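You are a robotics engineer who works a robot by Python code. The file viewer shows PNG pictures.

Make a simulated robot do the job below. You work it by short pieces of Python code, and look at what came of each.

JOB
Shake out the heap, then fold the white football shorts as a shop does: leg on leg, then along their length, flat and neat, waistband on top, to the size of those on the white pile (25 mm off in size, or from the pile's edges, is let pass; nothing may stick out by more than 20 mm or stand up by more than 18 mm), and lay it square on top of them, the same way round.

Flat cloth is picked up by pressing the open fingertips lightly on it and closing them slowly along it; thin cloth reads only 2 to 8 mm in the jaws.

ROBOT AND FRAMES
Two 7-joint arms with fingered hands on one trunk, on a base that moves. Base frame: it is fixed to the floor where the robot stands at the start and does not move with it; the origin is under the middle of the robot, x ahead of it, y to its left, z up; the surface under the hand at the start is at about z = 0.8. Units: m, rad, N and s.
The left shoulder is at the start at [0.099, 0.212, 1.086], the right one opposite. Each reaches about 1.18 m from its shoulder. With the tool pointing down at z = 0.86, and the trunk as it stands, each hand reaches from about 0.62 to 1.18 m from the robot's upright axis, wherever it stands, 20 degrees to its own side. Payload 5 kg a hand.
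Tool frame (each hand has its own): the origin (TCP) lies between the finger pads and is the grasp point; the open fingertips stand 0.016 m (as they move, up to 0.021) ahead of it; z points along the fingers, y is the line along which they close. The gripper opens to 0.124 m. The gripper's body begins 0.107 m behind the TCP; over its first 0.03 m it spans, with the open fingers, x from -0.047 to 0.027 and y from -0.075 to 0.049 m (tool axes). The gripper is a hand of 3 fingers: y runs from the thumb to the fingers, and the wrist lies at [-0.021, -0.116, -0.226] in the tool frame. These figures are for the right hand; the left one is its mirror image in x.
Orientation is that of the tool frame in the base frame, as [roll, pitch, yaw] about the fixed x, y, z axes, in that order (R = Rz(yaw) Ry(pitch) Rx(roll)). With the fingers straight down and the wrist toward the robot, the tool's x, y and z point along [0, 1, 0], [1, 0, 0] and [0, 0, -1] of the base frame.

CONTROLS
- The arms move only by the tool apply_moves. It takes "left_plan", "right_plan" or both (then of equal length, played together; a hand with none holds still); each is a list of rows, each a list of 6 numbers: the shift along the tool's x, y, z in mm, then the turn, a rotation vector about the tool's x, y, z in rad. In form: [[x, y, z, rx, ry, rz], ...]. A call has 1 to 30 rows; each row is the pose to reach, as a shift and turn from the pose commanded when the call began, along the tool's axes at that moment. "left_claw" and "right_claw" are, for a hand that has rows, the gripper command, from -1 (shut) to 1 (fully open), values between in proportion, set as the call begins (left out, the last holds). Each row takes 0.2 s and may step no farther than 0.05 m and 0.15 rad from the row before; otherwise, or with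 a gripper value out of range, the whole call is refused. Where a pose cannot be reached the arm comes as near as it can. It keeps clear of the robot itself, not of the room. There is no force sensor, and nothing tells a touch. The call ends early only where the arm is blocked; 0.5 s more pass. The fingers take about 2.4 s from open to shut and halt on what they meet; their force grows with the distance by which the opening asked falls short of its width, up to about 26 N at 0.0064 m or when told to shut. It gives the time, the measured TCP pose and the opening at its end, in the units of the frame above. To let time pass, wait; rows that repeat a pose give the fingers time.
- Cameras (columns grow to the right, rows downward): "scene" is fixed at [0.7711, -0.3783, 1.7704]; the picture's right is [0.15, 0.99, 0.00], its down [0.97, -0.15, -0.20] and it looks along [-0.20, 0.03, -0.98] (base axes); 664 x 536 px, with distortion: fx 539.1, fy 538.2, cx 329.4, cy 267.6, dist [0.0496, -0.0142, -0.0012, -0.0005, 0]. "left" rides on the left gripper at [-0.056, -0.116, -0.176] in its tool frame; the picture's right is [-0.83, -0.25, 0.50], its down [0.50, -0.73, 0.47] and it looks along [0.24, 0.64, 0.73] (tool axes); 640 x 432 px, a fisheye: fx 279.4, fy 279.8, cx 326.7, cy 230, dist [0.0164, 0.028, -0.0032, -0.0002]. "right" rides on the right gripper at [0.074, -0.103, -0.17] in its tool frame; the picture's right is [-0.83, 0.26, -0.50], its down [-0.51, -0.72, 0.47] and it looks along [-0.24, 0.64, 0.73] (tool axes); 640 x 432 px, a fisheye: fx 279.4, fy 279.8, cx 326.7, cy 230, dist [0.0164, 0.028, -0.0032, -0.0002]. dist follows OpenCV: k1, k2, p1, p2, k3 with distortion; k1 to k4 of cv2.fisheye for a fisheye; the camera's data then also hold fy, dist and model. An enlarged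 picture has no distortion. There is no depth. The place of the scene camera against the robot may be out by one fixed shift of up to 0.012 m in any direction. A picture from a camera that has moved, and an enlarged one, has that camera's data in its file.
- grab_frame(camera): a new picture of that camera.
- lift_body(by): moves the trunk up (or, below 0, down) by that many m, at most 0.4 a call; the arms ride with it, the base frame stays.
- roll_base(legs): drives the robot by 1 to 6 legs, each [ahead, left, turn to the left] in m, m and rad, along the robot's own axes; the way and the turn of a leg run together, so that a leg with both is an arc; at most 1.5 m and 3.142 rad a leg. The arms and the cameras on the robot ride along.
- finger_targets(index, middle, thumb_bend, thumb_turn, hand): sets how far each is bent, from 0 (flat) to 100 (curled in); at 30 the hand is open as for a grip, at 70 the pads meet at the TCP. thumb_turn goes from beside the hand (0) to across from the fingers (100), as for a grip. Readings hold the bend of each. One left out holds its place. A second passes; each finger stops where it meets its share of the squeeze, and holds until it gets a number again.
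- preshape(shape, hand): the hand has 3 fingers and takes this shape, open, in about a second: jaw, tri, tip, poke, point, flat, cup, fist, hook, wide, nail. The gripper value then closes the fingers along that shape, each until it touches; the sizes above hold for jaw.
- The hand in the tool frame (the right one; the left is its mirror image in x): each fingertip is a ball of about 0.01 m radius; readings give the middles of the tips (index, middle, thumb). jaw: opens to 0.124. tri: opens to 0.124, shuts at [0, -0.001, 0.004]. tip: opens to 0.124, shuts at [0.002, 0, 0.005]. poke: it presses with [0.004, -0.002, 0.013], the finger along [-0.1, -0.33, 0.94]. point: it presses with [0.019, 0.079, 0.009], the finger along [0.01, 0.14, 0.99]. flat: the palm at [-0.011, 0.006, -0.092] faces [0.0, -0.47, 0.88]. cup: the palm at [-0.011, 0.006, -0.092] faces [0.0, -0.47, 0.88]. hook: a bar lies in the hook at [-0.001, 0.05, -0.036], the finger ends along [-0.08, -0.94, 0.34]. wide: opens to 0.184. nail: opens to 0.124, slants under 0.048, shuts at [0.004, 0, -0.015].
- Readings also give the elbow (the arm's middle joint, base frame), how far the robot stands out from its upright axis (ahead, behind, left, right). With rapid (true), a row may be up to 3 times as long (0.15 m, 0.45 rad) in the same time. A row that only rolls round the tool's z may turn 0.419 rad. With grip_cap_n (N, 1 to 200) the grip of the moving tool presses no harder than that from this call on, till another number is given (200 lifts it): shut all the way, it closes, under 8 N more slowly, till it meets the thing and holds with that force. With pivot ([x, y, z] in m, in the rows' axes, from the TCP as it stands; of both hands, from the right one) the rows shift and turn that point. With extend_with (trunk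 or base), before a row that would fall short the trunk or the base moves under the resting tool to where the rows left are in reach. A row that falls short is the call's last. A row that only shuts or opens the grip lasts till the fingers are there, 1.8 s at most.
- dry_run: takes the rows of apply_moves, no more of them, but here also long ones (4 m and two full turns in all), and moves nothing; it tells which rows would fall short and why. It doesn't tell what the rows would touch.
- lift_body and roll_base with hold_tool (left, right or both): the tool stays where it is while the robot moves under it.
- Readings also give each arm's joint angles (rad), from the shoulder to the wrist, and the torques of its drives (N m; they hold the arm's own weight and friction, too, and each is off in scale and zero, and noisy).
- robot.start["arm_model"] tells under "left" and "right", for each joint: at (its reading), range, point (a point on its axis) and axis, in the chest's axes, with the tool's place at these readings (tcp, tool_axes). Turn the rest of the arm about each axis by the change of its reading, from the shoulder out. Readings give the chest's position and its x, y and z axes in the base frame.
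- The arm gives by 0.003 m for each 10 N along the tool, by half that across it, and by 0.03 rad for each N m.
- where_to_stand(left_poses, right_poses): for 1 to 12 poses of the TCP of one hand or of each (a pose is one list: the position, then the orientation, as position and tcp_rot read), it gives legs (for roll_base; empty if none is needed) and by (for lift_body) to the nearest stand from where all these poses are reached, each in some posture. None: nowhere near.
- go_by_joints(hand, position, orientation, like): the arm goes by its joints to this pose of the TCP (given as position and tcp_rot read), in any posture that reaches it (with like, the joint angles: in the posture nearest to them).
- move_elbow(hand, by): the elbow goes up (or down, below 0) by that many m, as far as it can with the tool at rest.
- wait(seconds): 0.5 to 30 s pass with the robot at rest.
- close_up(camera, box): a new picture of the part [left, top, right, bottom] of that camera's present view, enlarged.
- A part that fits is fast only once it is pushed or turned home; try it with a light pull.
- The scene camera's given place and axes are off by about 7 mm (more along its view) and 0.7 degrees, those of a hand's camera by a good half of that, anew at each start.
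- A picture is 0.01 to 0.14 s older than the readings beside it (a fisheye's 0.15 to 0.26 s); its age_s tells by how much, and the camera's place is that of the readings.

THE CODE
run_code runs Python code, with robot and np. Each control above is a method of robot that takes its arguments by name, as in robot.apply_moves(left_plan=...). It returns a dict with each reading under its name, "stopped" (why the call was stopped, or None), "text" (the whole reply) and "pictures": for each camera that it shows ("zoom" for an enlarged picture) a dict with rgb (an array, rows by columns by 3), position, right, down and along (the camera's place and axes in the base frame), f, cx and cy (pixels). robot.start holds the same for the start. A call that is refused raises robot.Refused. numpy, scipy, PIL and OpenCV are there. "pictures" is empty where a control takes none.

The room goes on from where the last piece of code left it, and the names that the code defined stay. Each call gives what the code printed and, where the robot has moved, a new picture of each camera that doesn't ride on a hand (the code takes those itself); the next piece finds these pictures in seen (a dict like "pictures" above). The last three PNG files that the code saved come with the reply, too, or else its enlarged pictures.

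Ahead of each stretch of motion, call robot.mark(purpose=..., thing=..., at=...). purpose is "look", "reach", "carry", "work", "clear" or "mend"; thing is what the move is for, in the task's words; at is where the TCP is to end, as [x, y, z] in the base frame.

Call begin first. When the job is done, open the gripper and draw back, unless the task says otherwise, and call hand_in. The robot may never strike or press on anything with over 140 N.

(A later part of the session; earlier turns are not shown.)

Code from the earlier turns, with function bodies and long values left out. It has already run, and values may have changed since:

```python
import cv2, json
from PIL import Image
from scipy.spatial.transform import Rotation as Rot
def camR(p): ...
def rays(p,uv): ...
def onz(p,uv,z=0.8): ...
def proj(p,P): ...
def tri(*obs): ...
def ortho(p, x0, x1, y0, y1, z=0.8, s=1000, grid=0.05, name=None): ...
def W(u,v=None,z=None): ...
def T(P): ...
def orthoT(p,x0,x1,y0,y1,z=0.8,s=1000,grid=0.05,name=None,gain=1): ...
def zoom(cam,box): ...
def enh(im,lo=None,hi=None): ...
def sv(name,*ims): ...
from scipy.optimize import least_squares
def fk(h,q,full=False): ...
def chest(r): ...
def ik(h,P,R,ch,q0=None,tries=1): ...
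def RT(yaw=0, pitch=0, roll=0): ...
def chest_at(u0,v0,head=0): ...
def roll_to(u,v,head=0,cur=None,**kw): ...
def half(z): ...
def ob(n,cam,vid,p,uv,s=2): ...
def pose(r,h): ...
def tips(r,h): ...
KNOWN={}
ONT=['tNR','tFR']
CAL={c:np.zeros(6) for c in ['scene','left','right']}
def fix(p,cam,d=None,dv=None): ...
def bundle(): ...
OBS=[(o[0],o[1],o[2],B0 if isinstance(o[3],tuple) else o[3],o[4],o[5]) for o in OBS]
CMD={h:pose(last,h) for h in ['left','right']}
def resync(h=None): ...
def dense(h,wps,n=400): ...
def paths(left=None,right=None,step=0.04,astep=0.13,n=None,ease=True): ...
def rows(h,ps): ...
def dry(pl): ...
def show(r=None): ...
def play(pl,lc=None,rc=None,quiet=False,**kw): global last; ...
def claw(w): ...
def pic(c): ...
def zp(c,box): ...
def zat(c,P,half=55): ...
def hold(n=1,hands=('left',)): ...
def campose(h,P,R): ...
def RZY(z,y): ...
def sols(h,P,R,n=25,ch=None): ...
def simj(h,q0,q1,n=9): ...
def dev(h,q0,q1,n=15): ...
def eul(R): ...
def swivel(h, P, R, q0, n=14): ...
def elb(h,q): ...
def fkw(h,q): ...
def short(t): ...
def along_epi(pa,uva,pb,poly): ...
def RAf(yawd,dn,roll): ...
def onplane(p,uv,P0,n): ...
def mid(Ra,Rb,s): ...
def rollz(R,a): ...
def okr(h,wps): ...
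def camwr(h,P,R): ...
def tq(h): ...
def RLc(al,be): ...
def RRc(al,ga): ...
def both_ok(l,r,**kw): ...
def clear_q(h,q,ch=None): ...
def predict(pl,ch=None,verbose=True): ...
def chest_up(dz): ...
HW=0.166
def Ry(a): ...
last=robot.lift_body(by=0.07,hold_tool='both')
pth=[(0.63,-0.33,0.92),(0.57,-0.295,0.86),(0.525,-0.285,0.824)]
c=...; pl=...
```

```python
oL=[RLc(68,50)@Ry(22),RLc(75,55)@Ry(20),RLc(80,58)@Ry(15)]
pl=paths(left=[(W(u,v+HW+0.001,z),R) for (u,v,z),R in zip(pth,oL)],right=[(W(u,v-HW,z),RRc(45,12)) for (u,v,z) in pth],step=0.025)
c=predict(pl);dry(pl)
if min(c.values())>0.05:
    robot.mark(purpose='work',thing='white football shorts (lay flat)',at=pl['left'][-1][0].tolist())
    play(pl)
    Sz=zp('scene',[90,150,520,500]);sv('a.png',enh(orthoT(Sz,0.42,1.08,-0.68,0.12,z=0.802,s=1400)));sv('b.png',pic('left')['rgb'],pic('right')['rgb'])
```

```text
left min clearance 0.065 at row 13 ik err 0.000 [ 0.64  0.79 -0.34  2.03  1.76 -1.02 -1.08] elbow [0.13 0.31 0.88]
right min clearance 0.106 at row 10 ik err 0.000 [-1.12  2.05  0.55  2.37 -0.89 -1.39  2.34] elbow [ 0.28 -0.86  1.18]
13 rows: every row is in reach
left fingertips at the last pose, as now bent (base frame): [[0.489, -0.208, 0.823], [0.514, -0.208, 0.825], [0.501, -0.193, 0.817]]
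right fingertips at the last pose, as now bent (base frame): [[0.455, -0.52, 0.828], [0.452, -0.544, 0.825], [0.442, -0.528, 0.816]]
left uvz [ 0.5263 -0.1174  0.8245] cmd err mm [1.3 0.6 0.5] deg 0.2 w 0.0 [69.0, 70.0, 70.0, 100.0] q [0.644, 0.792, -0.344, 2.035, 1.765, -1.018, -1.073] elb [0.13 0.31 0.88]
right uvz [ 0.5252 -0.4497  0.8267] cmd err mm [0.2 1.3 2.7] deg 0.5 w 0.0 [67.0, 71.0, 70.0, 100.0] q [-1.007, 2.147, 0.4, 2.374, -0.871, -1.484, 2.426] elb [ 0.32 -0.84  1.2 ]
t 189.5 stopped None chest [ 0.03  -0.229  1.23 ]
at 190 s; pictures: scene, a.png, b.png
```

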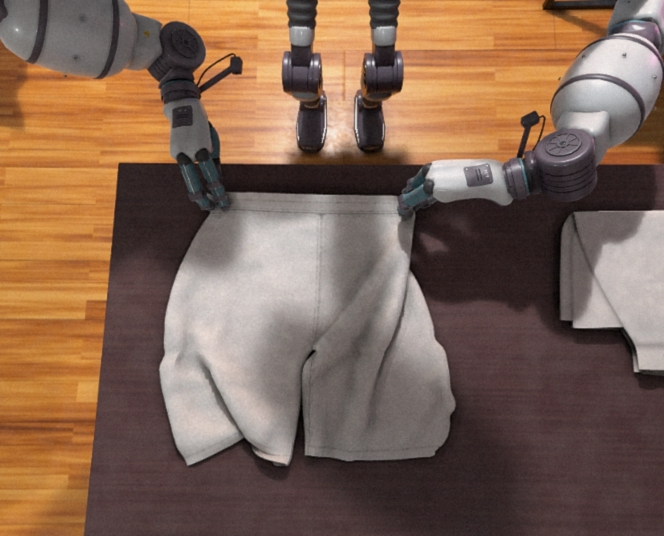

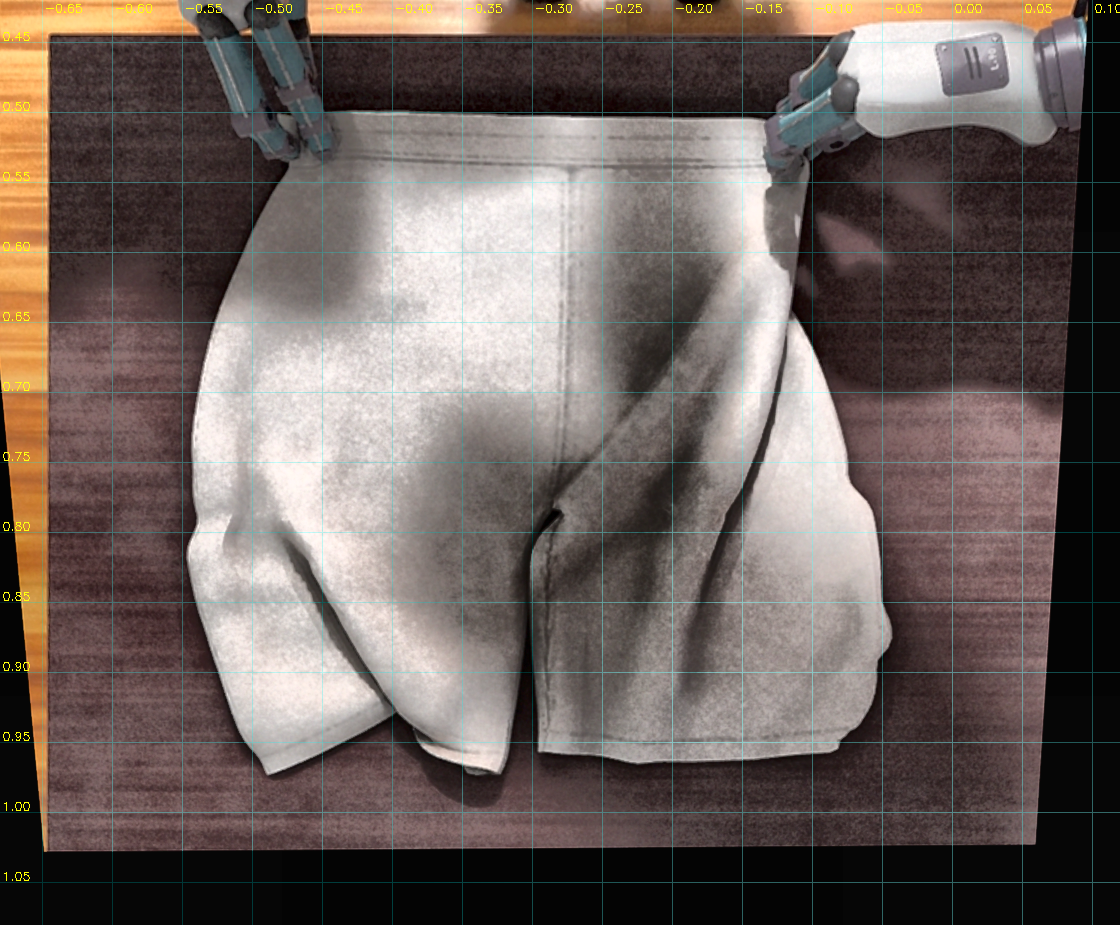

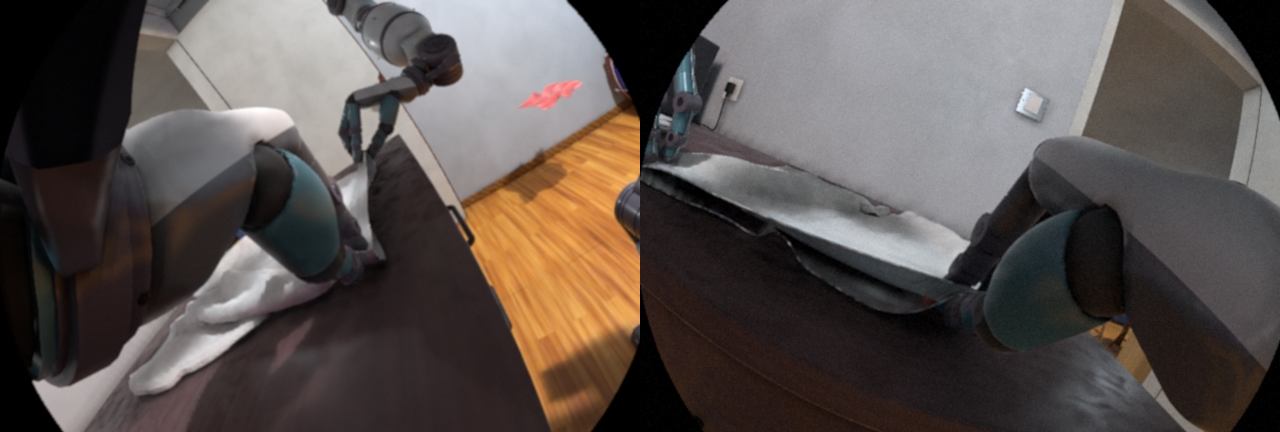

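```python
a=zp('scene',[370,300,480,480]);b=zp('scene',[160,380,320,490]);c=zp('left',[115,260,300,410]);d=zp('right',[20,130,330,330])
sv('a.png',enh(a['rgb']),enh(b['rgb']));sv('b.png',enh(c['rgb']),enh(d['rgb']))
```

```text
at 190 s; pictures: a.png, b.png
```

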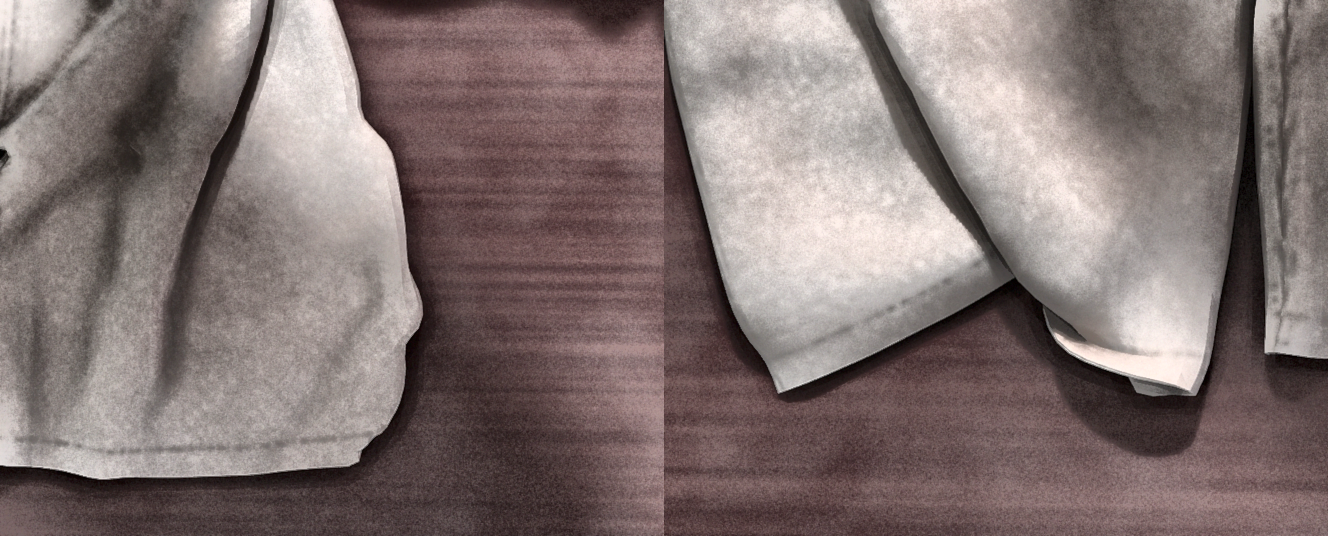

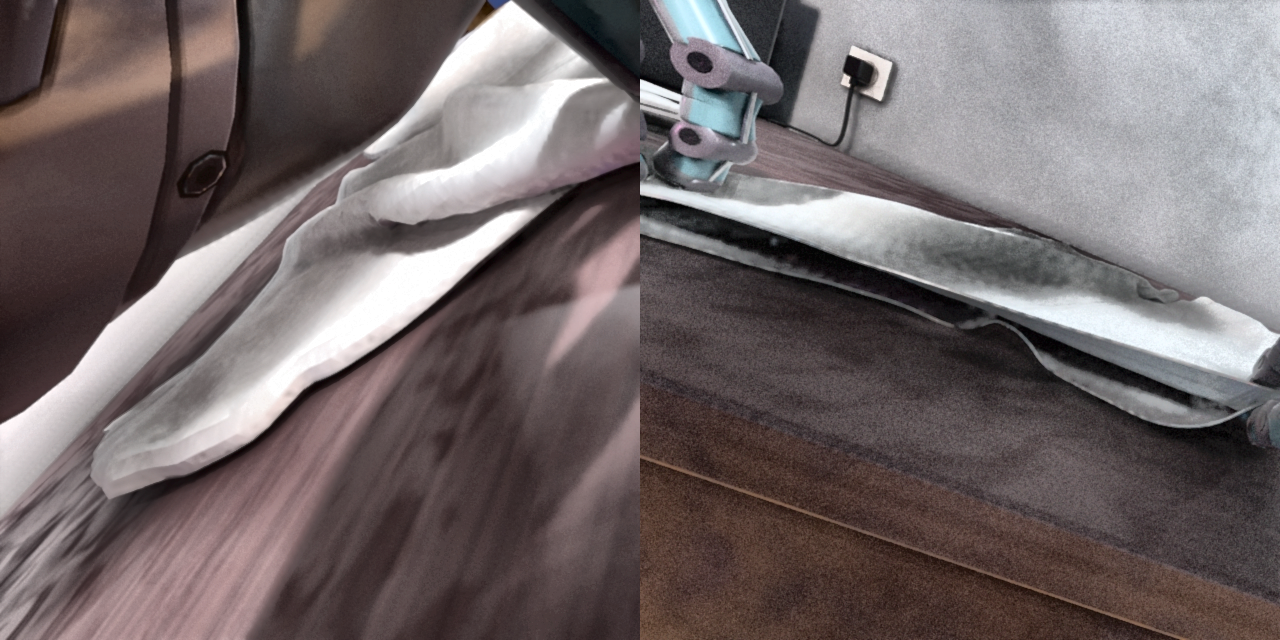

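```python
PL,RL=CMD['left'];PR,RR=CMD['right']
def relpath(P,R,out,w=0.03):
    y=R[:,1];d=np.array(out)
    return [(P+y*w/2*s,R) for s in (0.35,0.7,1.0)]+[(P+y*w/2+W(d*s),R) for s in (0.25,0.6,1.0)]
l=relpath(PL,RL,(0,0.05,0.002));r=relpath(PR,RR,(-0.035,-0.035,0.002))
l+=[(l[-1][0]+W(0.005,0.008,0.025),RL),(l[-1][0]+W(0.02,0.012,0.06),RL),(l[-1][0]+W(0.04,0.015,0.085),RL)]
r+=[(r[-1][0]+W(0.0,-0.012,0.025),RR),(r[-1][0]+W(0.015,-0.03,0.06),RR),(r[-1][0]+W(0.035,-0.05,0.085),RR)]
pl={'left':l,'right':r};c=predict(pl);dry(pl)
robot.mark(purpose='clear',thing='waistband of the shorts',at=l[-1][0].tolist())
play(pl,lc=claw(0.03),rc=claw(0.03))
def top(name='a.png',box=[90,150,520,500],z=0.802):
    global Sz
    Sz=zp('scene',box);im=enh(orthoT(Sz,0.42,1.08,-0.68,0.12,z=z,s=1400));sv(name,im)
top()
```

```text
left min clearance 0.067 at row 1 ik err 0.000 [ 0.78  0.86 -0.27  2.    1.89 -1.12 -1.  ] elbow [0.17 0.34 0.92]
right min clearance 0.113 at row 3 ik err 0.000 [-0.29  1.95 -0.12  2.46 -0.89 -1.17  2.5 ] elbow [ 0.19 -0.89  1.32]
9 rows: every row is in reach
left fingertips at the last pose, as now bent (base frame): [[0.538, -0.163, 0.918], [0.563, -0.164, 0.92], [0.55, -0.149, 0.912]]
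right fingertips at the last pose, as now bent (base frame): [[0.451, -0.605, 0.926], [0.448, -0.63, 0.922], [0.439, -0.613, 0.913]]
left uvz [ 0.5662 -0.0648  0.9202] cmd err mm [-0.2  0.9  1.4] deg 0.2 w 0.0319 [61.0, 60.0, 60.0, 100.0] q [0.785, 0.862, -0.267, 2.005, 1.89, -1.126, -0.991] elb [0.17 0.34 0.92]
right uvz [ 0.5356 -0.5357  0.9237] cmd err mm [-0.   0.3  2.1] deg 0.3 w 0.0301 [60.0, 60.0, 60.0, 100.0] q [-0.517, 1.525, 0.309, 2.461, -0.803, -0.829, 2.145] elb [ 0.06 -0.92  1.19]
t 192.2 stopped None chest [ 0.03 -0.23  1.23]
at 192 s; pictures: scene, a.png
```

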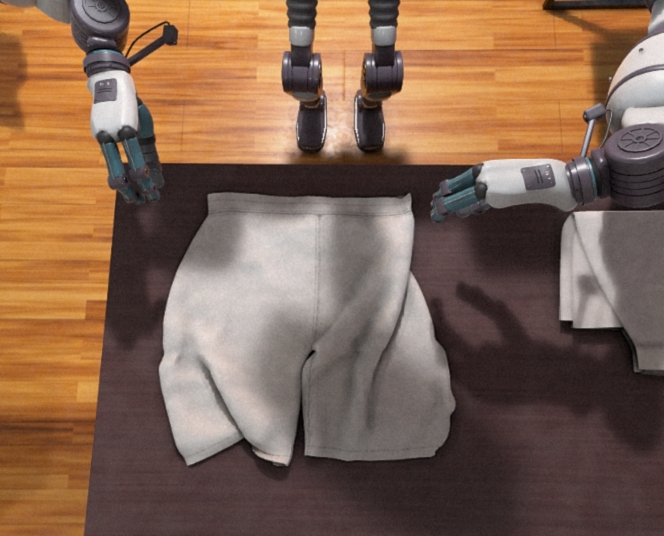

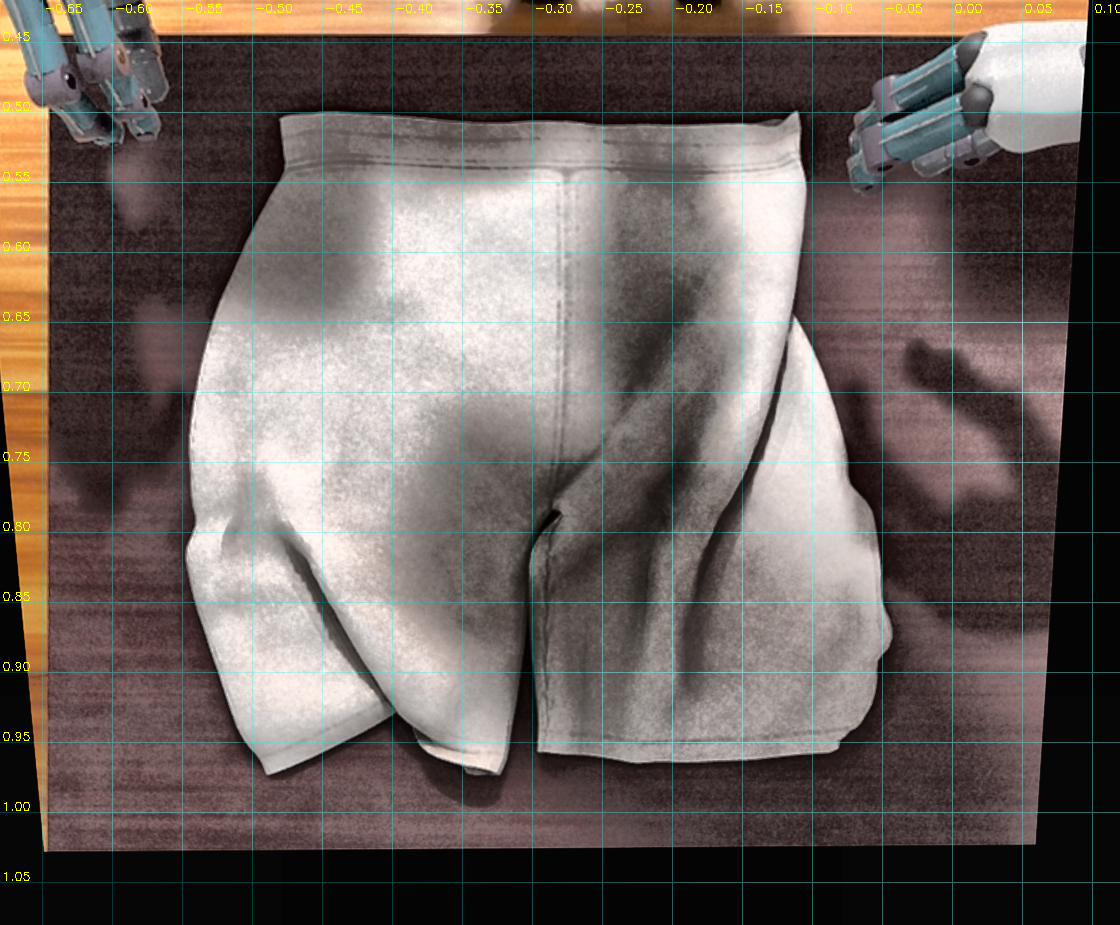

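```python
resync()
fam=swivel('right',*CMD['right'],last['right_joint angles'],9)
for qq in fam: print(np.round(qq,2),elb('right',qq),round(clear_q('right',qq),3))
def predict_from(h,q,ps,ch=None):
    cl=[];em=0
    for P,R in ps:
        e,q=ik(h,P,R,ch or chest(last),q0=q);cl.append(clear_q(h,q,ch));em=max(em,e)
    return round(min(cl),3),round(em,3),np.round(q,2)
tgt=paths(right=[(W(0.95,-0.49,0.88),RT(55,0))])['right']
for qq in fam:
    if qq[1]<1.45: print(elb('right',qq),predict_from('right',qq,tgt))
```

```text
[-0.25  1.38  0.12  2.46 -0.72 -0.72  1.98] [ 0.01 -0.91  1.13] 0.179
[-0.2   1.26  0.12  2.46 -0.63 -0.64  1.82] [-0.02 -0.9   1.09] 0.179
[-0.16  1.15  0.13  2.46 -0.52 -0.57  1.64] [-0.04 -0.88  1.05] 0.179
[-0.13  1.05  0.15  2.46 -0.39 -0.53  1.46] [-0.06 -0.86  1.01] 0.179
[-0.35  1.48  0.17  2.46 -0.78 -0.79  2.09] [ 0.04 -0.92  1.17] 0.179
[-0.1   0.96  0.17  2.46 -0.25 -0.5   1.28] [-0.08 -0.84  0.98] 0.179
[-0.08  0.88  0.19  2.46 -0.11 -0.48  1.09] [-0.09 -0.81  0.95] 0.179
[-0.05  0.8   0.21  2.46  0.03 -0.48  0.91] [-0.09 -0.79  0.92] 0.179
[-0.03  0.72  0.23  2.46  0.18 -0.49  0.72] [-0.1  -0.76  0.9 ] 0.179
[-0.7   1.54  0.48  2.46 -0.81 -0.84  2.16] [ 0.06 -0.92  1.19] 0.179
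[-0.87  1.55  0.65  2.46 -0.81 -0.85  2.17] [ 0.06 -0.92  1.2 ] 0.179
[-1.05  1.55  0.83  2.46 -0.81 -0.85  2.18] [ 0.07 -0.92  1.2 ] 0.179
[-1.12  1.55  0.9   2.46 -0.81 -0.85  2.18] [ 0.07 -0.92  1.2 ] 0.179
[ 0.01 -0.91  1.13] (np.float64(0.165), np.float64(0.0), array([ 1.76,  0.53, -1.09,  0.8 ,  1.63, -1.15, -0.85]))
[-0.02 -0.9   1.09] (np.float64(0.165), np.float64(0.0), array([ 1.75,  0.52, -1.07,  0.8 ,  1.61, -1.15, -0.85]))
[-0.04 -0.88  1.05] (np.float64(0.165), np.float64(0.0), array([ 1.74,  0.52, -1.05,  0.8 ,  1.59, -1.16, -0.85]))
[-0.06 -0.86  1.01] (np.float64(0.165), np.float64(0.0), array([ 1.73,  0.51, -1.01,  0.8 ,  1.56, -1.18, -0.85]))
[-0.08 -0.84  0.98] (np.float64(0.165), np.float64(0.0), array([ 1.72,  0.5 , -0.97,  0.8 ,  1.53, -1.19, -0.85]))
[-0.09 -0.81  0.95] (np.float64(0.165), np.float64(0.0), array([ 1.7 ,  0.49, -0.92,  0.8 ,  1.48, -1.21, -0.85]))
[-0.09 -0.79  0.92] (np.float64(0.165), np.float64(0.0), array([ 1.68,  0.48, -0.86,  0.8 ,  1.44, -1.23, -0.86]))
[-0.1  -0.76  0.9 ] (np.float64(0.165), np.float64(0.0), array([ 1.67,  0.47, -0.8 ,  0.8 ,  1.38, -1.26, -0.86]))
at 192 s; pictures: none, as the robot has not moved
```

```python
robot.mark(purpose='reach',thing='outer hem corners of the shorts',at=W(0.95,-0.50,0.88).tolist())
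last=robot.move_elbow(hand='right',by=-0.15);show()
if not last['stopped']:
    last=roll_to(0.09,-0.31,0,last['robot x, y, heading']);resync();show();print(last['robot x, y, heading'])
    pl=paths(left=[(W(0.92,-0.055,0.89),RT(-85,0))],right=[(W(0.945,-0.50,0.89),RT(100,0))])
    predict(pl);dry(pl)
```

```text
left uvz [ 0.5672 -0.0652  0.9196] cmd err mm [ 1.  -0.3 -0.6] deg 0.1 w 0.0319 [61.0, 60.0, 60.0, 100.0] q [0.787, 0.86, -0.267, 2.002, 1.888, -1.126, -0.993] elb [0.17 0.34 0.92]
right uvz [ 0.5352 -0.537   0.9236] cmd err mm [-0.4 -1.3 -0.1] deg 0.2 w 0.0301 [60.0, 60.0, 60.0, 100.0] q [-0.155, 1.133, 0.134, 2.461, -0.508, -0.569, 1.623] elb [-0.05 -0.88  1.04]
t 194.2 stopped None chest [ 0.03 -0.23  1.23]
left uvz [ 0.6876 -0.1412  0.9201] cmd err mm [0. 0. 0.] deg 0.0 w 0.0319 [61.0, 60.0, 60.0, 100.0] q [0.787, 0.86, -0.267, 2.002, 1.888, -1.126, -0.993] elb [0.29 0.26 0.92]
right uvz [ 0.6588 -0.6124  0.9241] cmd err mm [0. 0. 0.] deg 0.0 w 0.0301 [60.0, 60.0, 60.0, 100.0] q [-0.154, 1.133, 0.131, 2.463, -0.508, -0.569, 1.623] elb [ 0.08 -0.96  1.04]
t 196.3 stopped None chest [ 0.151 -0.309  1.23 ]
[0.0451, -0.3212, -0.155]
left min clearance 0.092 at row 1 ik err 0.000 [ 1.47  0.63 -0.68  1.26  1.52 -1.56 -1.09] elbow [0.51 0.17 1.02]
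right min clearance 0.143 at row 1 ik err 0.000 [ 1.76  0.6  -1.19  1.07  1.88 -1.46 -1.34] elbow [ 0.57 -0.76  1.11]
17 rows: every row is in reach
left fingertips at the last pose, as now bent (base frame): [[0.89, -0.225, 0.885], [0.912, -0.228, 0.885], [0.901, -0.176, 0.887]]
right fingertips at the last pose, as now bent (base frame): [[0.843, -0.62, 0.884], [0.868, -0.62, 0.884], [0.853, -0.671, 0.885]]
at 196 s; pictures: scene
```

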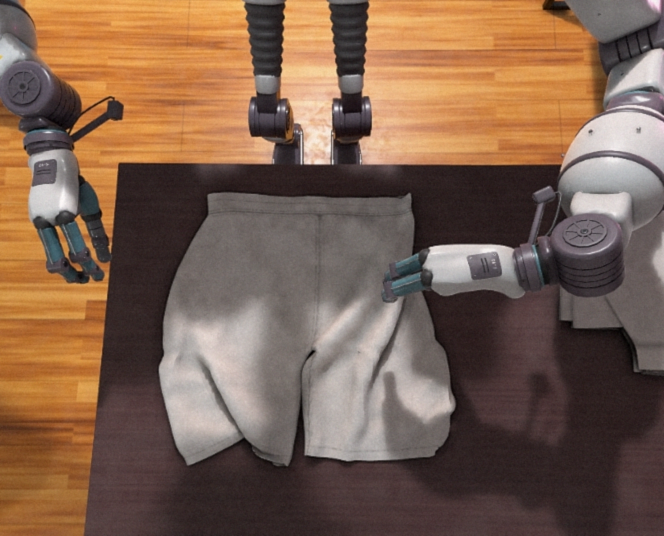

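```python
robot.mark(purpose='reach',thing='outer hem corners of the shorts',at=W(0.92,-0.055,0.89).tolist())
play(pl,lc=claw(0.05),rc=claw(0.05))
Za=zat('left',W(0.90,-0.06,0.80),85);Zb=zat('right',W(0.94,-0.49,0.80),85)
sv('a.png',enh(Za['rgb']),enh(Zb['rgb']));sv('b.png',pic('left')['rgb'],pic('right')['rgb'])
```

```text
left uvz [ 0.9203 -0.054   0.8899] cmd err mm [ 0.3  1.  -0.1] deg 0.2 w 0.0499 [54.0, 54.0, 54.0, 100.0] q [1.463, 0.625, -0.668, 1.253, 1.52, -1.567, -1.094] elb [0.51 0.17 1.02]
right uvz [ 0.9449 -0.4996  0.8894] cmd err mm [-0.1  0.4 -0.6] deg 0.3 w 0.0487 [54.0, 54.0, 54.0, 100.0] q [1.899, 0.627, -1.491, 1.075, 2.1, -1.337, -1.396] elb [ 0.58 -0.77  1.16]
t 202.1 stopped None chest [ 0.152 -0.31   1.231]
at 202 s; pictures: scene, a.png, b.png
```

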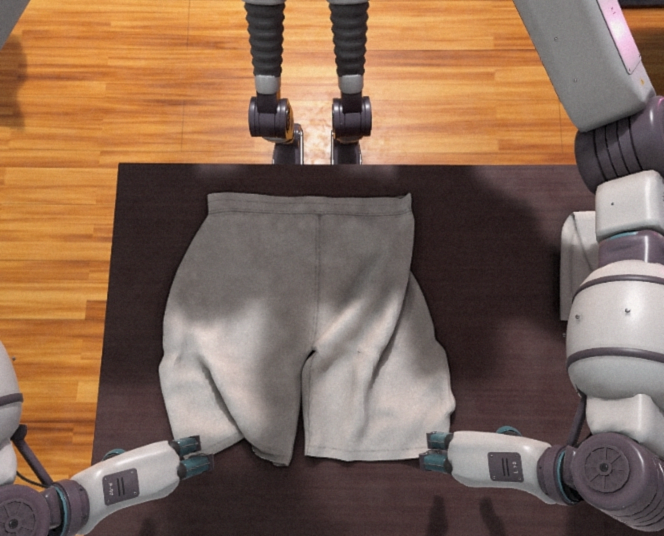

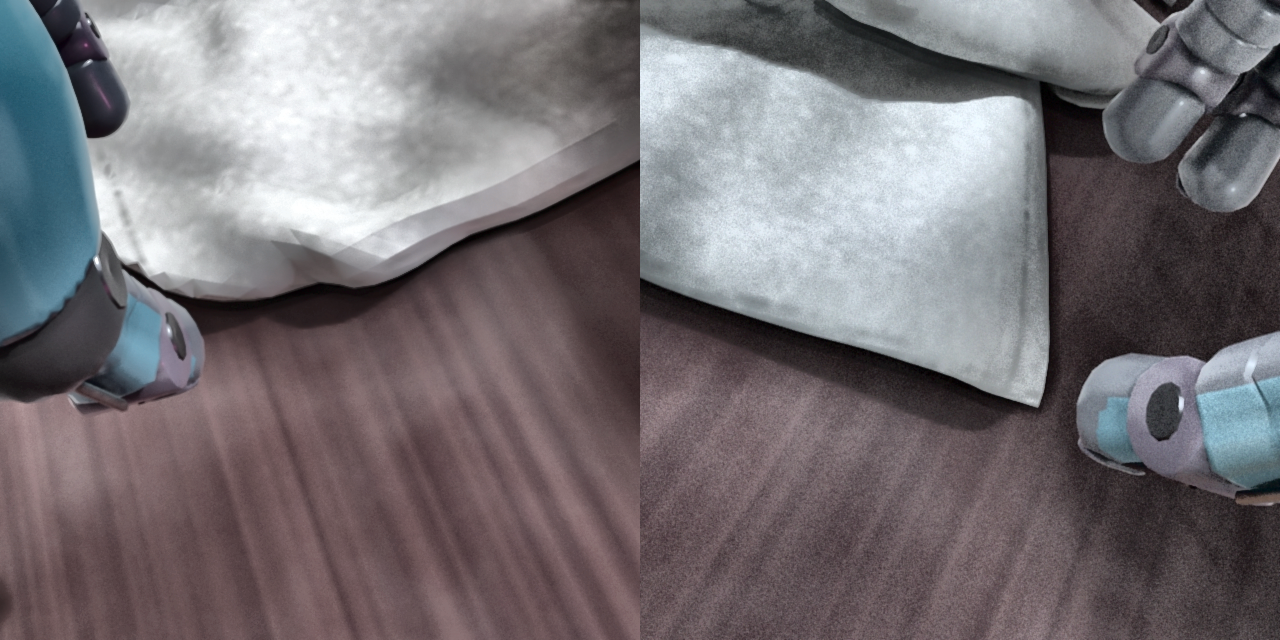

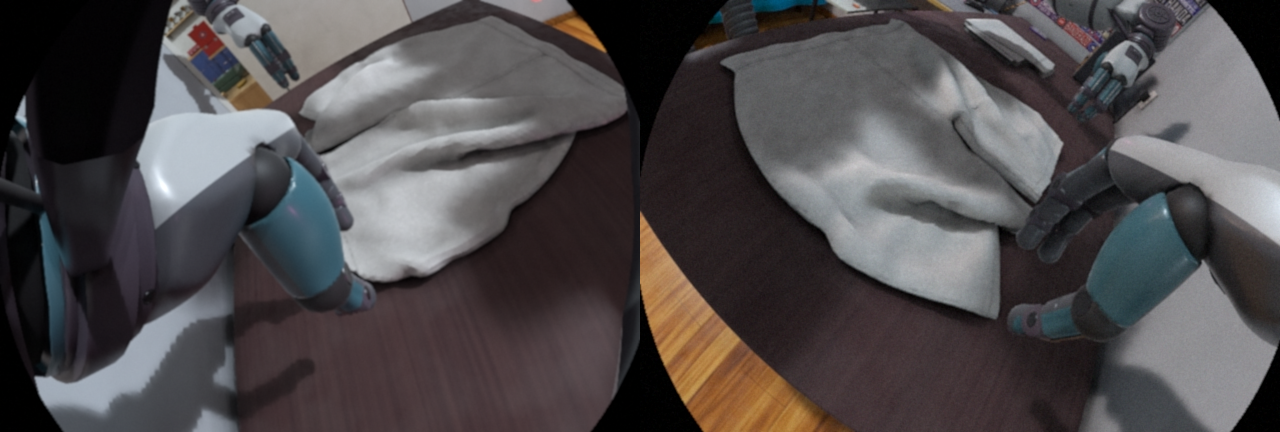

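```python
def szpx(u,v,z=0.802): return proj(Sz,W(u,v,z))[0]
X,e=tri((Zb,(400,406)),(Sz,szpx(0.972,-0.489)));print('R corner',np.round(T(X),4),np.round(e,4))
print('R edge',np.round(T(onz(Zb,[(400,406),(300,365),(200,340),(100,312),(0,280)],0.806)),3).tolist())
print('L edge',np.round(T(onz(Za,[(150,280),(220,299),(320,283),(360,287),(400,275),(470,238),(560,205)],0.802)),3).tolist())
X,e=tri((Za,(362,287)),(Sz,szpx(0.875,-0.044)));print('L bump',np.round(T(X),4),np.round(e,4))
a=orthoT(Za,0.80,1.0,-0.16,0.02,z=0.803,s=3000,grid=0.02);b=orthoT(Zb,0.82,1.02,-0.58,-0.40,z=0.806,s=3000,grid=0.02)
sv('a.png',enh(b),enh(a))
```

```text
R corner [ 0.9793 -0.4946  0.7892] [0.0057 0.0057]
R edge [[0.977, -0.506, 0.806], [0.944, -0.516, 0.806], [0.915, -0.528, 0.806], [0.889, -0.539, 0.806], [0.863, -0.549, 0.806]]
L edge [[0.94, -0.08, 0.802], [0.919, -0.064, 0.802], [0.887, -0.056, 0.802], [0.877, -0.05, 0.802], [0.865, -0.049, 0.802], [0.842, -0.051, 0.802], [0.817, -0.05, 0.802]]
L bump [ 0.875  -0.0459  0.8105] [0.0006 0.0006]
at 202 s; pictures: a.png
```

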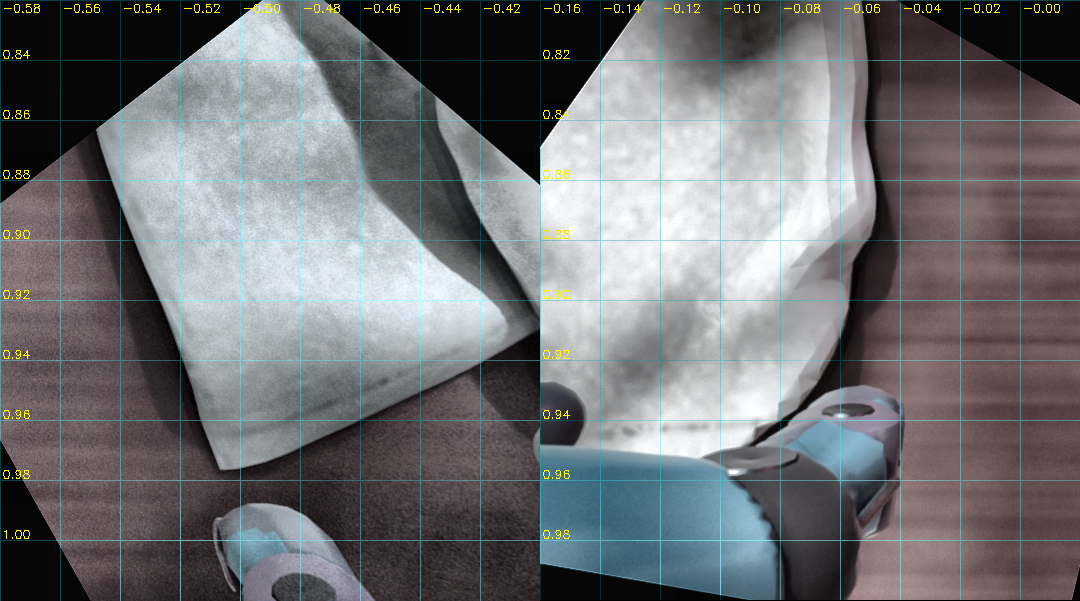

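```python
def mark_pts(p,pts,col=(255,0,0),e=True):
    im=(enh(p['rgb']) if e else p['rgb']).copy()
    for u in proj(p,pts): cv2.circle(im,(int(u[0]),int(u[1])),4,col,-1)
    return im
a=zat('scene',tips(last,'right')[0],45);b=zat('scene',tips(last,'left')[0],45)
sv('a.png',mark_pts(a,tips(last,'right')),mark_pts(b,tips(last,'left')))
Rn=pic('right');Zb2=zat('right',W(0.94,-0.49,0.80),85)
sv('b.png',mark_pts(Zb2,np.vstack([tips(last,'right'),W(0.972,-0.489,0.802)])),mark_pts(zp('right',[40,0,440,260]),W([[0.503,-0.48,0.802],[0.785,-0.283,0.802],[0.957,-0.296,0.802],[0.957,-0.082,0.802],[0.5,-0.11,0.802],[0.815,-0.546,0.802]])))
```

```text
at 202 s; pictures: a.png, b.png
```

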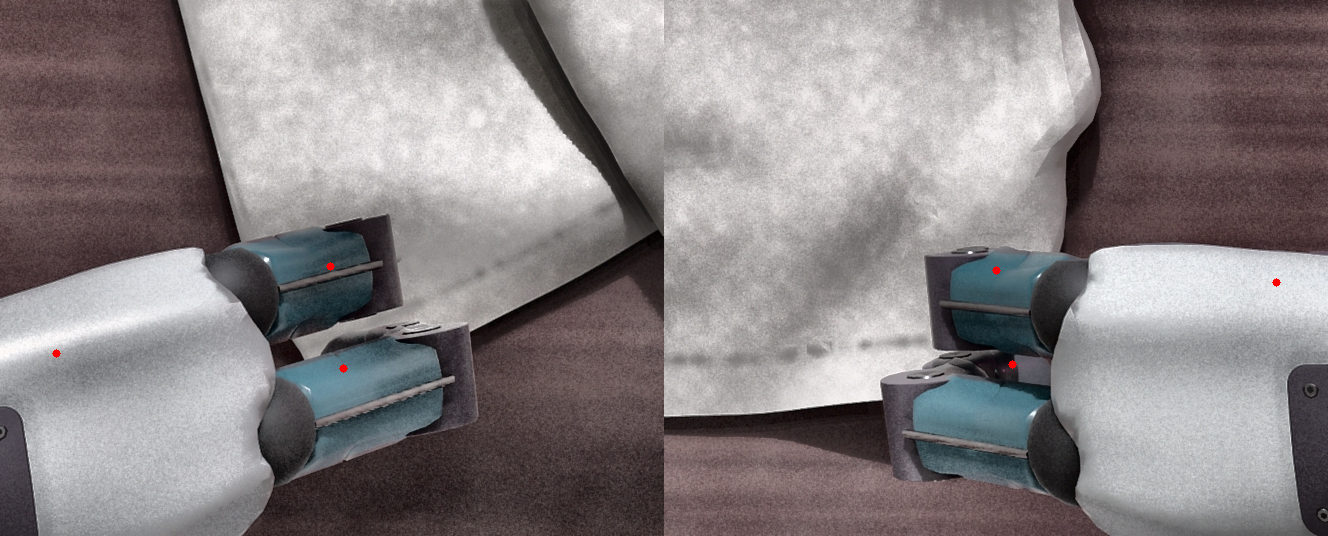

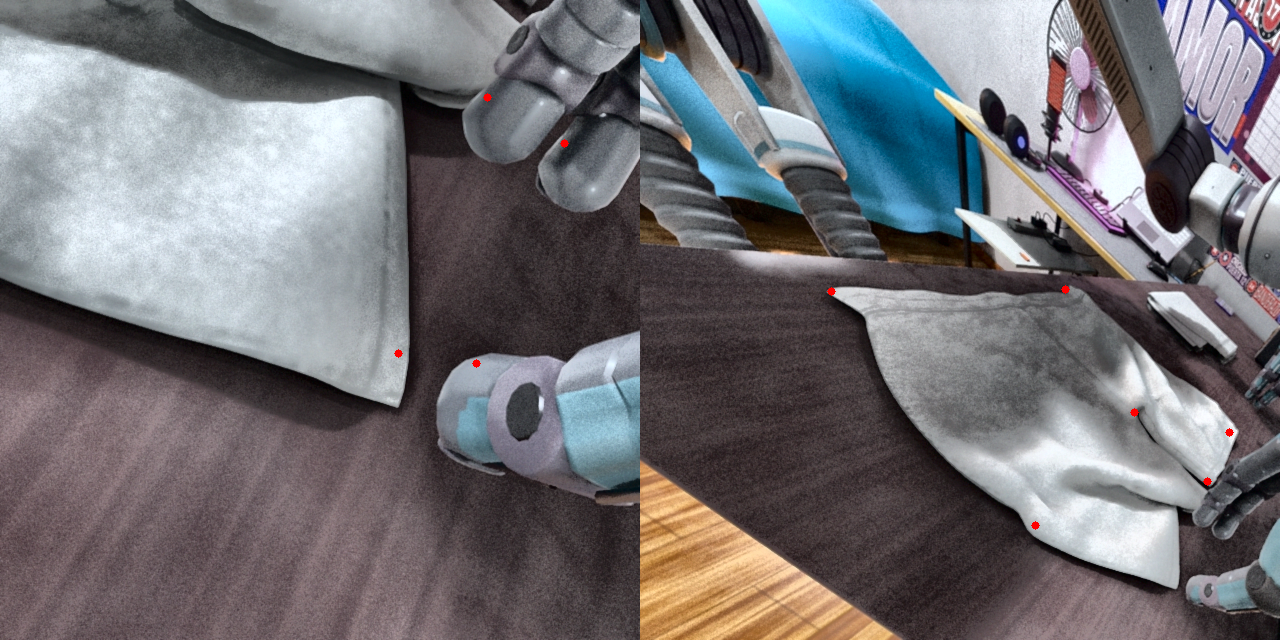

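```python
ZtL=zat('left',pose(last,'left')[0],70);ZtR=zat('right',pose(last,'right')[0],70)
sv('a.png',mark_pts(ZtL,tips(last,'left')),mark_pts(ZtR,tips(last,'right')))
print(proj(ZtL,tips(last,'left')).round(),proj(ZtR,tips(last,'right')).round(),ZtL['f'],ZtR['f'])
ZW1=zp('right',[60,40,130,110]);ZW2=zp('right',[290,90,360,160]);ZW3=zp('left',[570,60,640,130]);ZW4=zp('left',[450,0,520,70])
Image.fromarray(np.vstack([np.hstack([cv2.resize(enh(z['rgb']),(480,480)) for z in zz]) for zz in [(ZW1,ZW2),(ZW3,ZW4)]])).save('b.png')
ZS7=zp('scene',[180,160,291,250]);ZS8=zp('scene',[350,160,461,250]);ZS9=zp('scene',[260,330,371,420])
sv('c.png',enh(ZS7['rgb']),enh(ZS8['rgb']))
```

```text
[[302. 166.]
 [209. 226.]
 [379. 486.]] [[262. 153.]
 [355. 209.]
 [249. 475.]] 1197.7 1133.3
at 202 s; pictures: a.png, b.png, c.png
```

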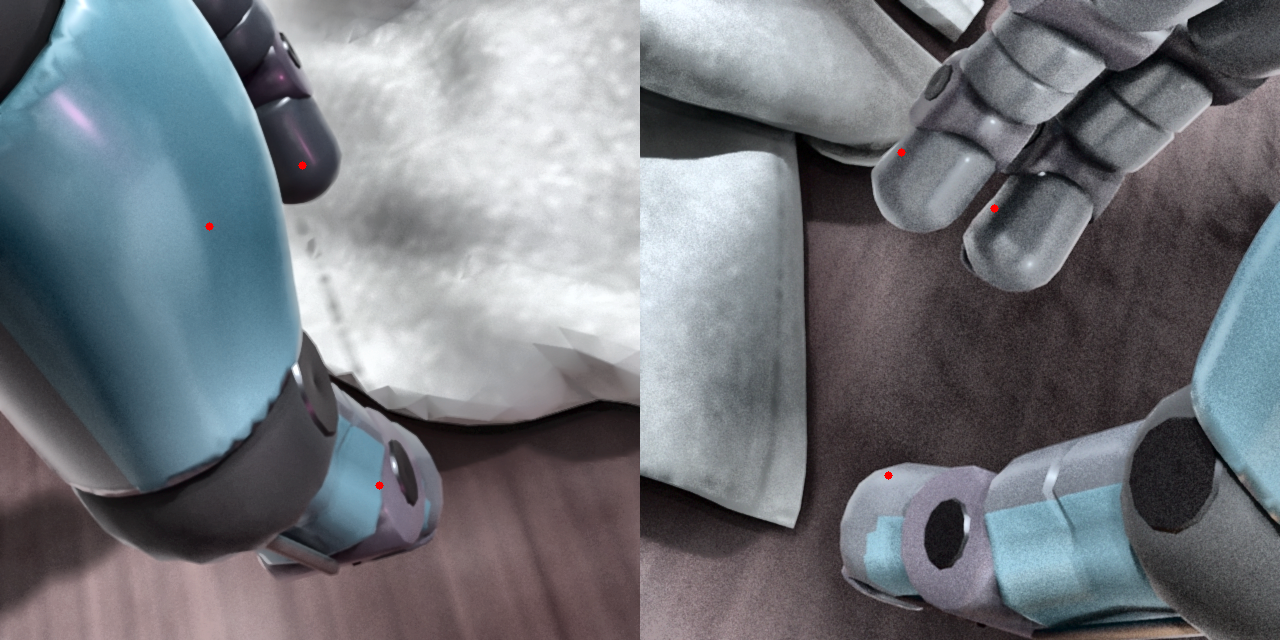

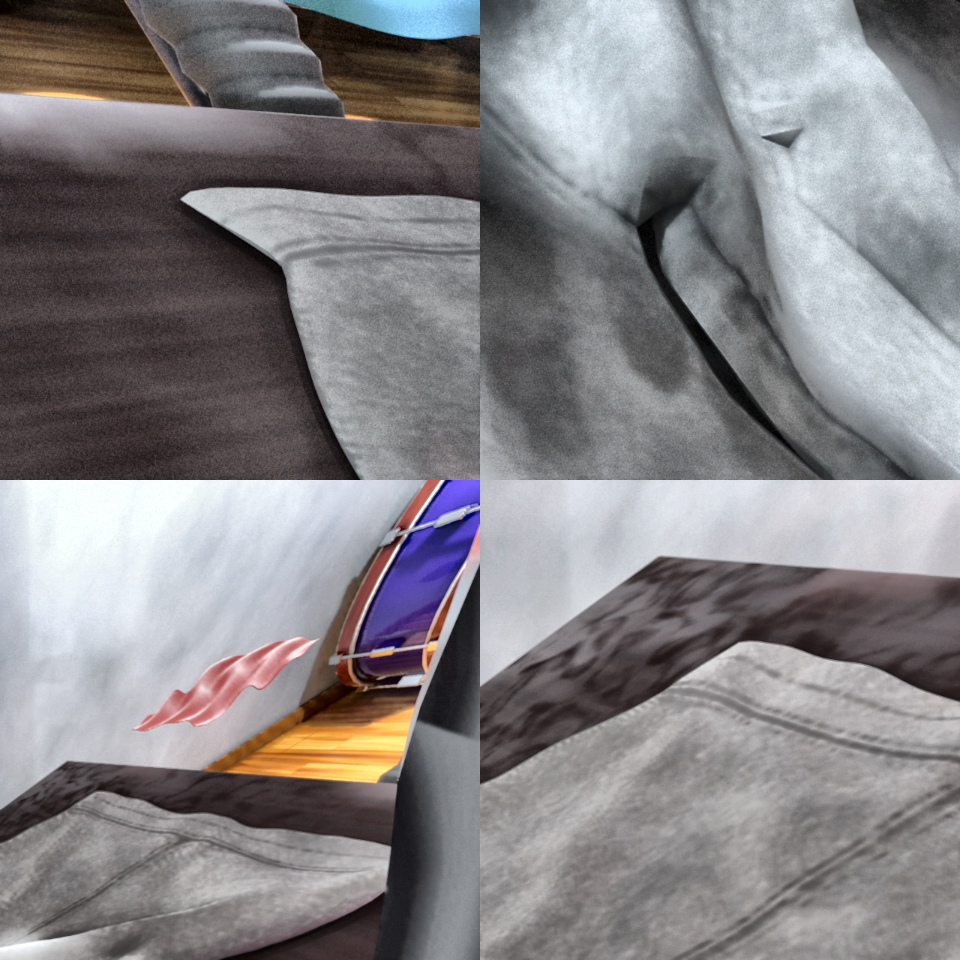

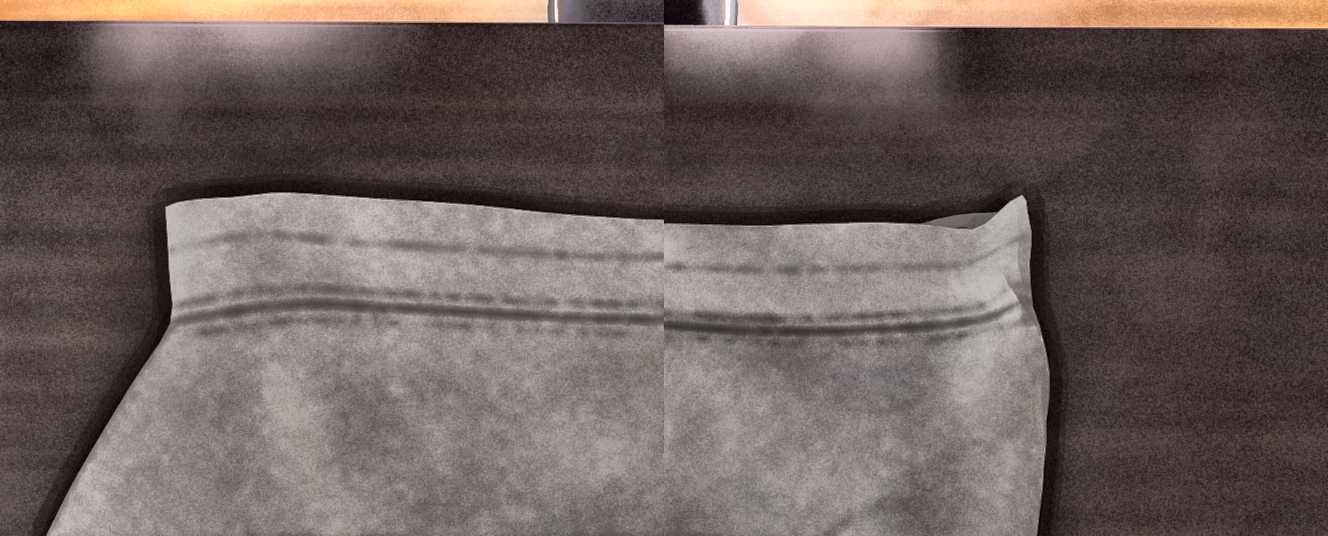

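```python
def unfix(p,cam):
    d=CAL[cam];R=camR(p)@Rot.from_rotvec(-d[3:]).as_matrix();q=dict(p)
    q['position']=np.array(p['position'])-R@d[:3];q['right'],q['down'],q['along']=R.T;return q
def obf(n,cam,vid,p,uv,s=2): ob(n,cam,vid,unfix(p,cam),uv,s)
tr,tl=tips(last,'right'),tips(last,'left')
for n,X,uv in [('fri',tr[0],(280,186)),('frm',tr[1],(376,243)),('frt',tr[2],(256,518))]:
    KNOWN[n]=(X,0.0007);obf(n,'right',None,ZtR,uv,5)
for n,X,uv in [('fli',tl[0],(295,157)),('flt',tl[2],(384,482))]:
    KNOWN[n]=(X,0.0007);obf(n,'left',None,ZtL,uv,6)
k=640/480
obf('wB','right','R9',ZW1,(182*k,199*k),4);obf('wB','scene','S',ZS7,(166,207),3)
obf('wB2','right','R9',ZW1,(283*k,266*k),5);obf('wB2','scene','S',ZS7,(171,322),4)
obf('hR','right','R9',ZtR,(155,527),4);obf('hR','scene','S',Sz,szpx(0.972,-0.489),1.5)
obf('bL','left','L9',Za,(362,287),8);obf('bL','scene','S',Sz,szpx(0.875,-0.044),2.5)
obf('tNR','left','L9',ZW4,((660-480)*k,(556-480)*k),4)
def bundle():
    names=sorted({o[0] for o in OBS});vids=sorted({o[2] for o in OBS if o[1]!='scene' and o[2]})
    X0=[KNOWN[n][0] if n in KNOWN else tri(*[(o[3],o[4]) for o in OBS if o[0]==n])[0] for n in names]
    x0=np.r_[np.zeros(18+6*len(vids)),0.8,np.ravel(X0)]
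    def un(x):
        C={c:x[6*i:6*i+6] for i,c in enumerate(['scene','left','right'])}
        V={v:x[18+6*i:24+6*i] for i,v in enumerate(vids)};k=18+6*len(vids)
        return C,V,x[k],dict(zip(names,x[k+1:].reshape(-1,3)))
    def f(x):
        C,V,zt,X=un(x);res=[]
        for n,cam,vid,p,uv,s in OBS: res+=list((proj(fix(p,cam,C[cam],V.get(vid)),X[n])[0]-uv)/s)
        res+=list(C['scene']/np.array([.008,.008,.014,.009,.009,.009]))
        for c in ['left','right']: res+=list(C[c]/np.array([.004,.004,.004,.006,.006,.006]))
        for v in vids: res+=list(V[v]/np.array([.0025,.0025,.0025,.004,.004,.004]))
        for n in names:
            if n in KNOWN: res+=list((X[n]-KNOWN[n][0])/KNOWN[n][1])
            if n in ONT: res.append((X[n][2]-zt)/0.001)
            if n in ('hR','wB','wB2'): res.append((X[n][2]-zt-0.008)/0.005)
        res.append((zt-0.796)/0.004)
        return np.array(res)
    s=least_squares(f,x0,x_scale=0.01);C,V,zt,X=un(s.x)
    for c in C: print(c,np.round(C[c][:3]*1000,1),np.round(np.degrees(C[c][3:]),2))
    for v in V: print(v,np.round(V[v][:3]*1000,1),np.round(np.degrees(V[v][3:]),2))
    print('table',zt,'cost',s.cost)
    for n in names: print(n,np.round(T(X[n]),4),[np.round(np.linalg.norm(s.fun[2*i:2*i+2]),1).item() for i,o in enumerate(OBS) if o[0]==n])
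    return X,V,C
XB2,VB2,C2=bundle()
```

```text
scene [ 0.5  6.  25.3] [-0.79 -0.35  0.48]
left [ 0.2 -0.8  0.2] [-0.21  0.15 -0.37]
right [-4.6 -7.6  5.4] [-0.03 -0.3  -0.29]
L0 [-1.8 -0.5 -0.6] [ 0.09  0.03 -0.05]
L1 [ 0.9 -1.8 -1.1] [ 0.09  0.13 -0.07]
L9 [-0.4  0.5  1.7] [-0.22 -0.16 -0.07]
R0 [-0.9  0.7 -0.2] [-0.07 -0.05  0.03]
R1 [-0.5  0.7 -0.1] [-0.08 -0.07 -0.05]
R9 [ 0.7 -1.9  2.3] [ 0.05  0.08 -0.02]
table 0.79591870049168 cost 24.58565670664183
bL [ 0.8777 -0.0458  0.8086] [0.3, 0.4]
fli [ 0.9156 -0.0896  0.8853] [0.9]
flt [ 0.9173 -0.0183  0.8867] [0.5]
fri [ 0.9299 -0.4668  0.8844] [0.7]
frm [ 0.9544 -0.4619  0.8852] [0.9]
frt [ 0.9504 -0.535   0.8849] [1.0]
hR [ 0.975  -0.4922  0.7982] [0.4, 0.7]
hem [ 0.6951 -0.3908  0.8019] [0.6, 0.2, 0.2, 0.8, 0.9]
hem2 [ 0.699  -0.1285  0.8045] [1.1, 1.2, 0.3]
li0 [0.7074 0.0573 1.116 ] [0.6]
li1 [ 0.6497 -0.3106  1.1144] [0.4]
lm1 [ 0.6508 -0.2862  1.1134] [0.7]
lt0 [0.5645 0.0423 1.1169] [0.2]
pFL [0.5494 0.4503 0.8227] [0.1, 0.1]
pFR [0.545 0.173 0.818] [0.5, 0.3, 0.7]
pH1 [0.7466 0.1576 0.8156] [0.3, 0.2, 0.1]
pH2 [0.7334 0.1382 0.8134] [0.0, 0.0, 0.1]
pWL [0.8185 0.4552 0.8197] [0.2, 0.2]
pWR [0.8151 0.257  0.8185] [0.1, 0.1]
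ri0 [ 0.6571 -0.5747  1.0847] [0.3]
rt0 [ 0.5165 -0.6052  1.0858] [0.2]
tFR [ 1.1389 -0.6489  0.7959] [0.4, 0.3, 0.7]
tNR [ 0.443  -0.6477  0.7961] [0.4, 0.3, 0.1, 0.5]
wB [ 0.507  -0.4793  0.804 ] [0.0, 0.1]
wB2 [ 0.544  -0.4757  0.8059] [0.2, 0.2]
wT [ 0.7044 -0.1622  0.8476] [0.7, 0.5]
wb [ 0.7114 -0.1305  0.8232] [1.9, 1.5]
at 202 s; pictures: none, as the robot has not moved
```

```python
for c in C2: CAL[c]=C2[c].copy()
ZT=0.796
GL=W(0.873,-0.058,0.8125);GR=W(0.943,-0.492,0.8125);RGL=RT(-88,0);RGR=RT(106,0)
pl=paths(left=[(GL+[0,0,0.03],RGL),(GL,RGL)],right=[(GR+[0,0,0.03],RGR),(GR,RGR)],step=0.018)
c=predict(pl);dry(pl)
robot.mark(purpose='reach',thing='outer hem corners of the shorts',at=GL.tolist())
tq('left');tq('right')
play(pl);tq('left');tq('right')
sv('a.png',enh(zat('left',GL,80)['rgb']),enh(zat('right',GR,80)['rgb']))
```

```text
left min clearance 0.095 at row 7 ik err 0.000 [ 1.32  0.67 -0.67  1.36  1.52 -1.5  -1.15] elbow [0.47 0.18 0.98]
right min clearance 0.177 at row 7 ik err 0.000 [ 1.82  0.56 -1.5   0.97  2.09 -1.35 -1.56] elbow [ 0.58 -0.74  1.12]
7 rows: every row is in reach
left fingertips at the last pose, as now bent (base frame): [[0.84, -0.231, 0.808], [0.863, -0.233, 0.808], [0.857, -0.162, 0.81]]
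right fingertips at the last pose, as now bent (base frame): [[0.839, -0.604, 0.807], [0.863, -0.6, 0.807], [0.856, -0.673, 0.808]]
[40.24, 8.94, 15.36, 10.85, 0.59, 0.49, -0.14] [[-0.008, 0.0349, 0.0049], [0.0152, 0.0337, 0.005], [0.0003, -0.0357, 0.0031]] [54.0, 54.0, 54.0, 100.0] [ 0.9203 -0.054   0.8899]
[47.22, 1.4, 16.01, 0.02, 1.25, -0.01, 0.35] [[0.0095, 0.035, 0.0052], [-0.0154, 0.0356, 0.0045], [0.0001, -0.0359, 0.0041]] [54.0, 54.0, 54.0, 100.0] [ 0.9449 -0.4996  0.8894]
left uvz [ 0.8738 -0.0576  0.8138] cmd err mm [0.8 0.4 1.3] deg 0.5 w 0.0499 [54.0, 55.0, 54.0, 100.0] q [1.318, 0.677, -0.677, 1.361, 1.532, -1.484, -1.148] elb [0.47 0.19 0.98]
right uvz [ 0.9429 -0.4914  0.8123] cmd err mm [-0.1  0.6 -0.2] deg 0.3 w 0.0487 [54.0, 54.0, 54.0, 100.0] q [1.815, 0.553, -1.494, 0.958, 2.086, -1.358, -1.567] elb [ 0.59 -0.74  1.12]
t 204.1 stopped None chest [ 0.152 -0.31   1.231]
[34.17, 11.75, 14.55, 10.31, 0.19, 0.22, -0.15] [[-0.008, 0.0349, 0.0049], [0.0153, 0.0343, 0.0045], [0.0003, -0.0357, 0.0031]] [54.0, 55.0, 54.0, 100.0] [ 0.8738 -0.0576  0.8138]
[46.98, 3.04, 13.81, 0.72, 1.05, -0.32, 0.4] [[0.0095, 0.035, 0.0052], [-0.0167, 0.0332, 0.0049], [0.0001, -0.0359, 0.0041]] [54.0, 54.0, 54.0, 100.0] [ 0.9429 -0.4914  0.8123]
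at 204 s; pictures: scene, a.png
```

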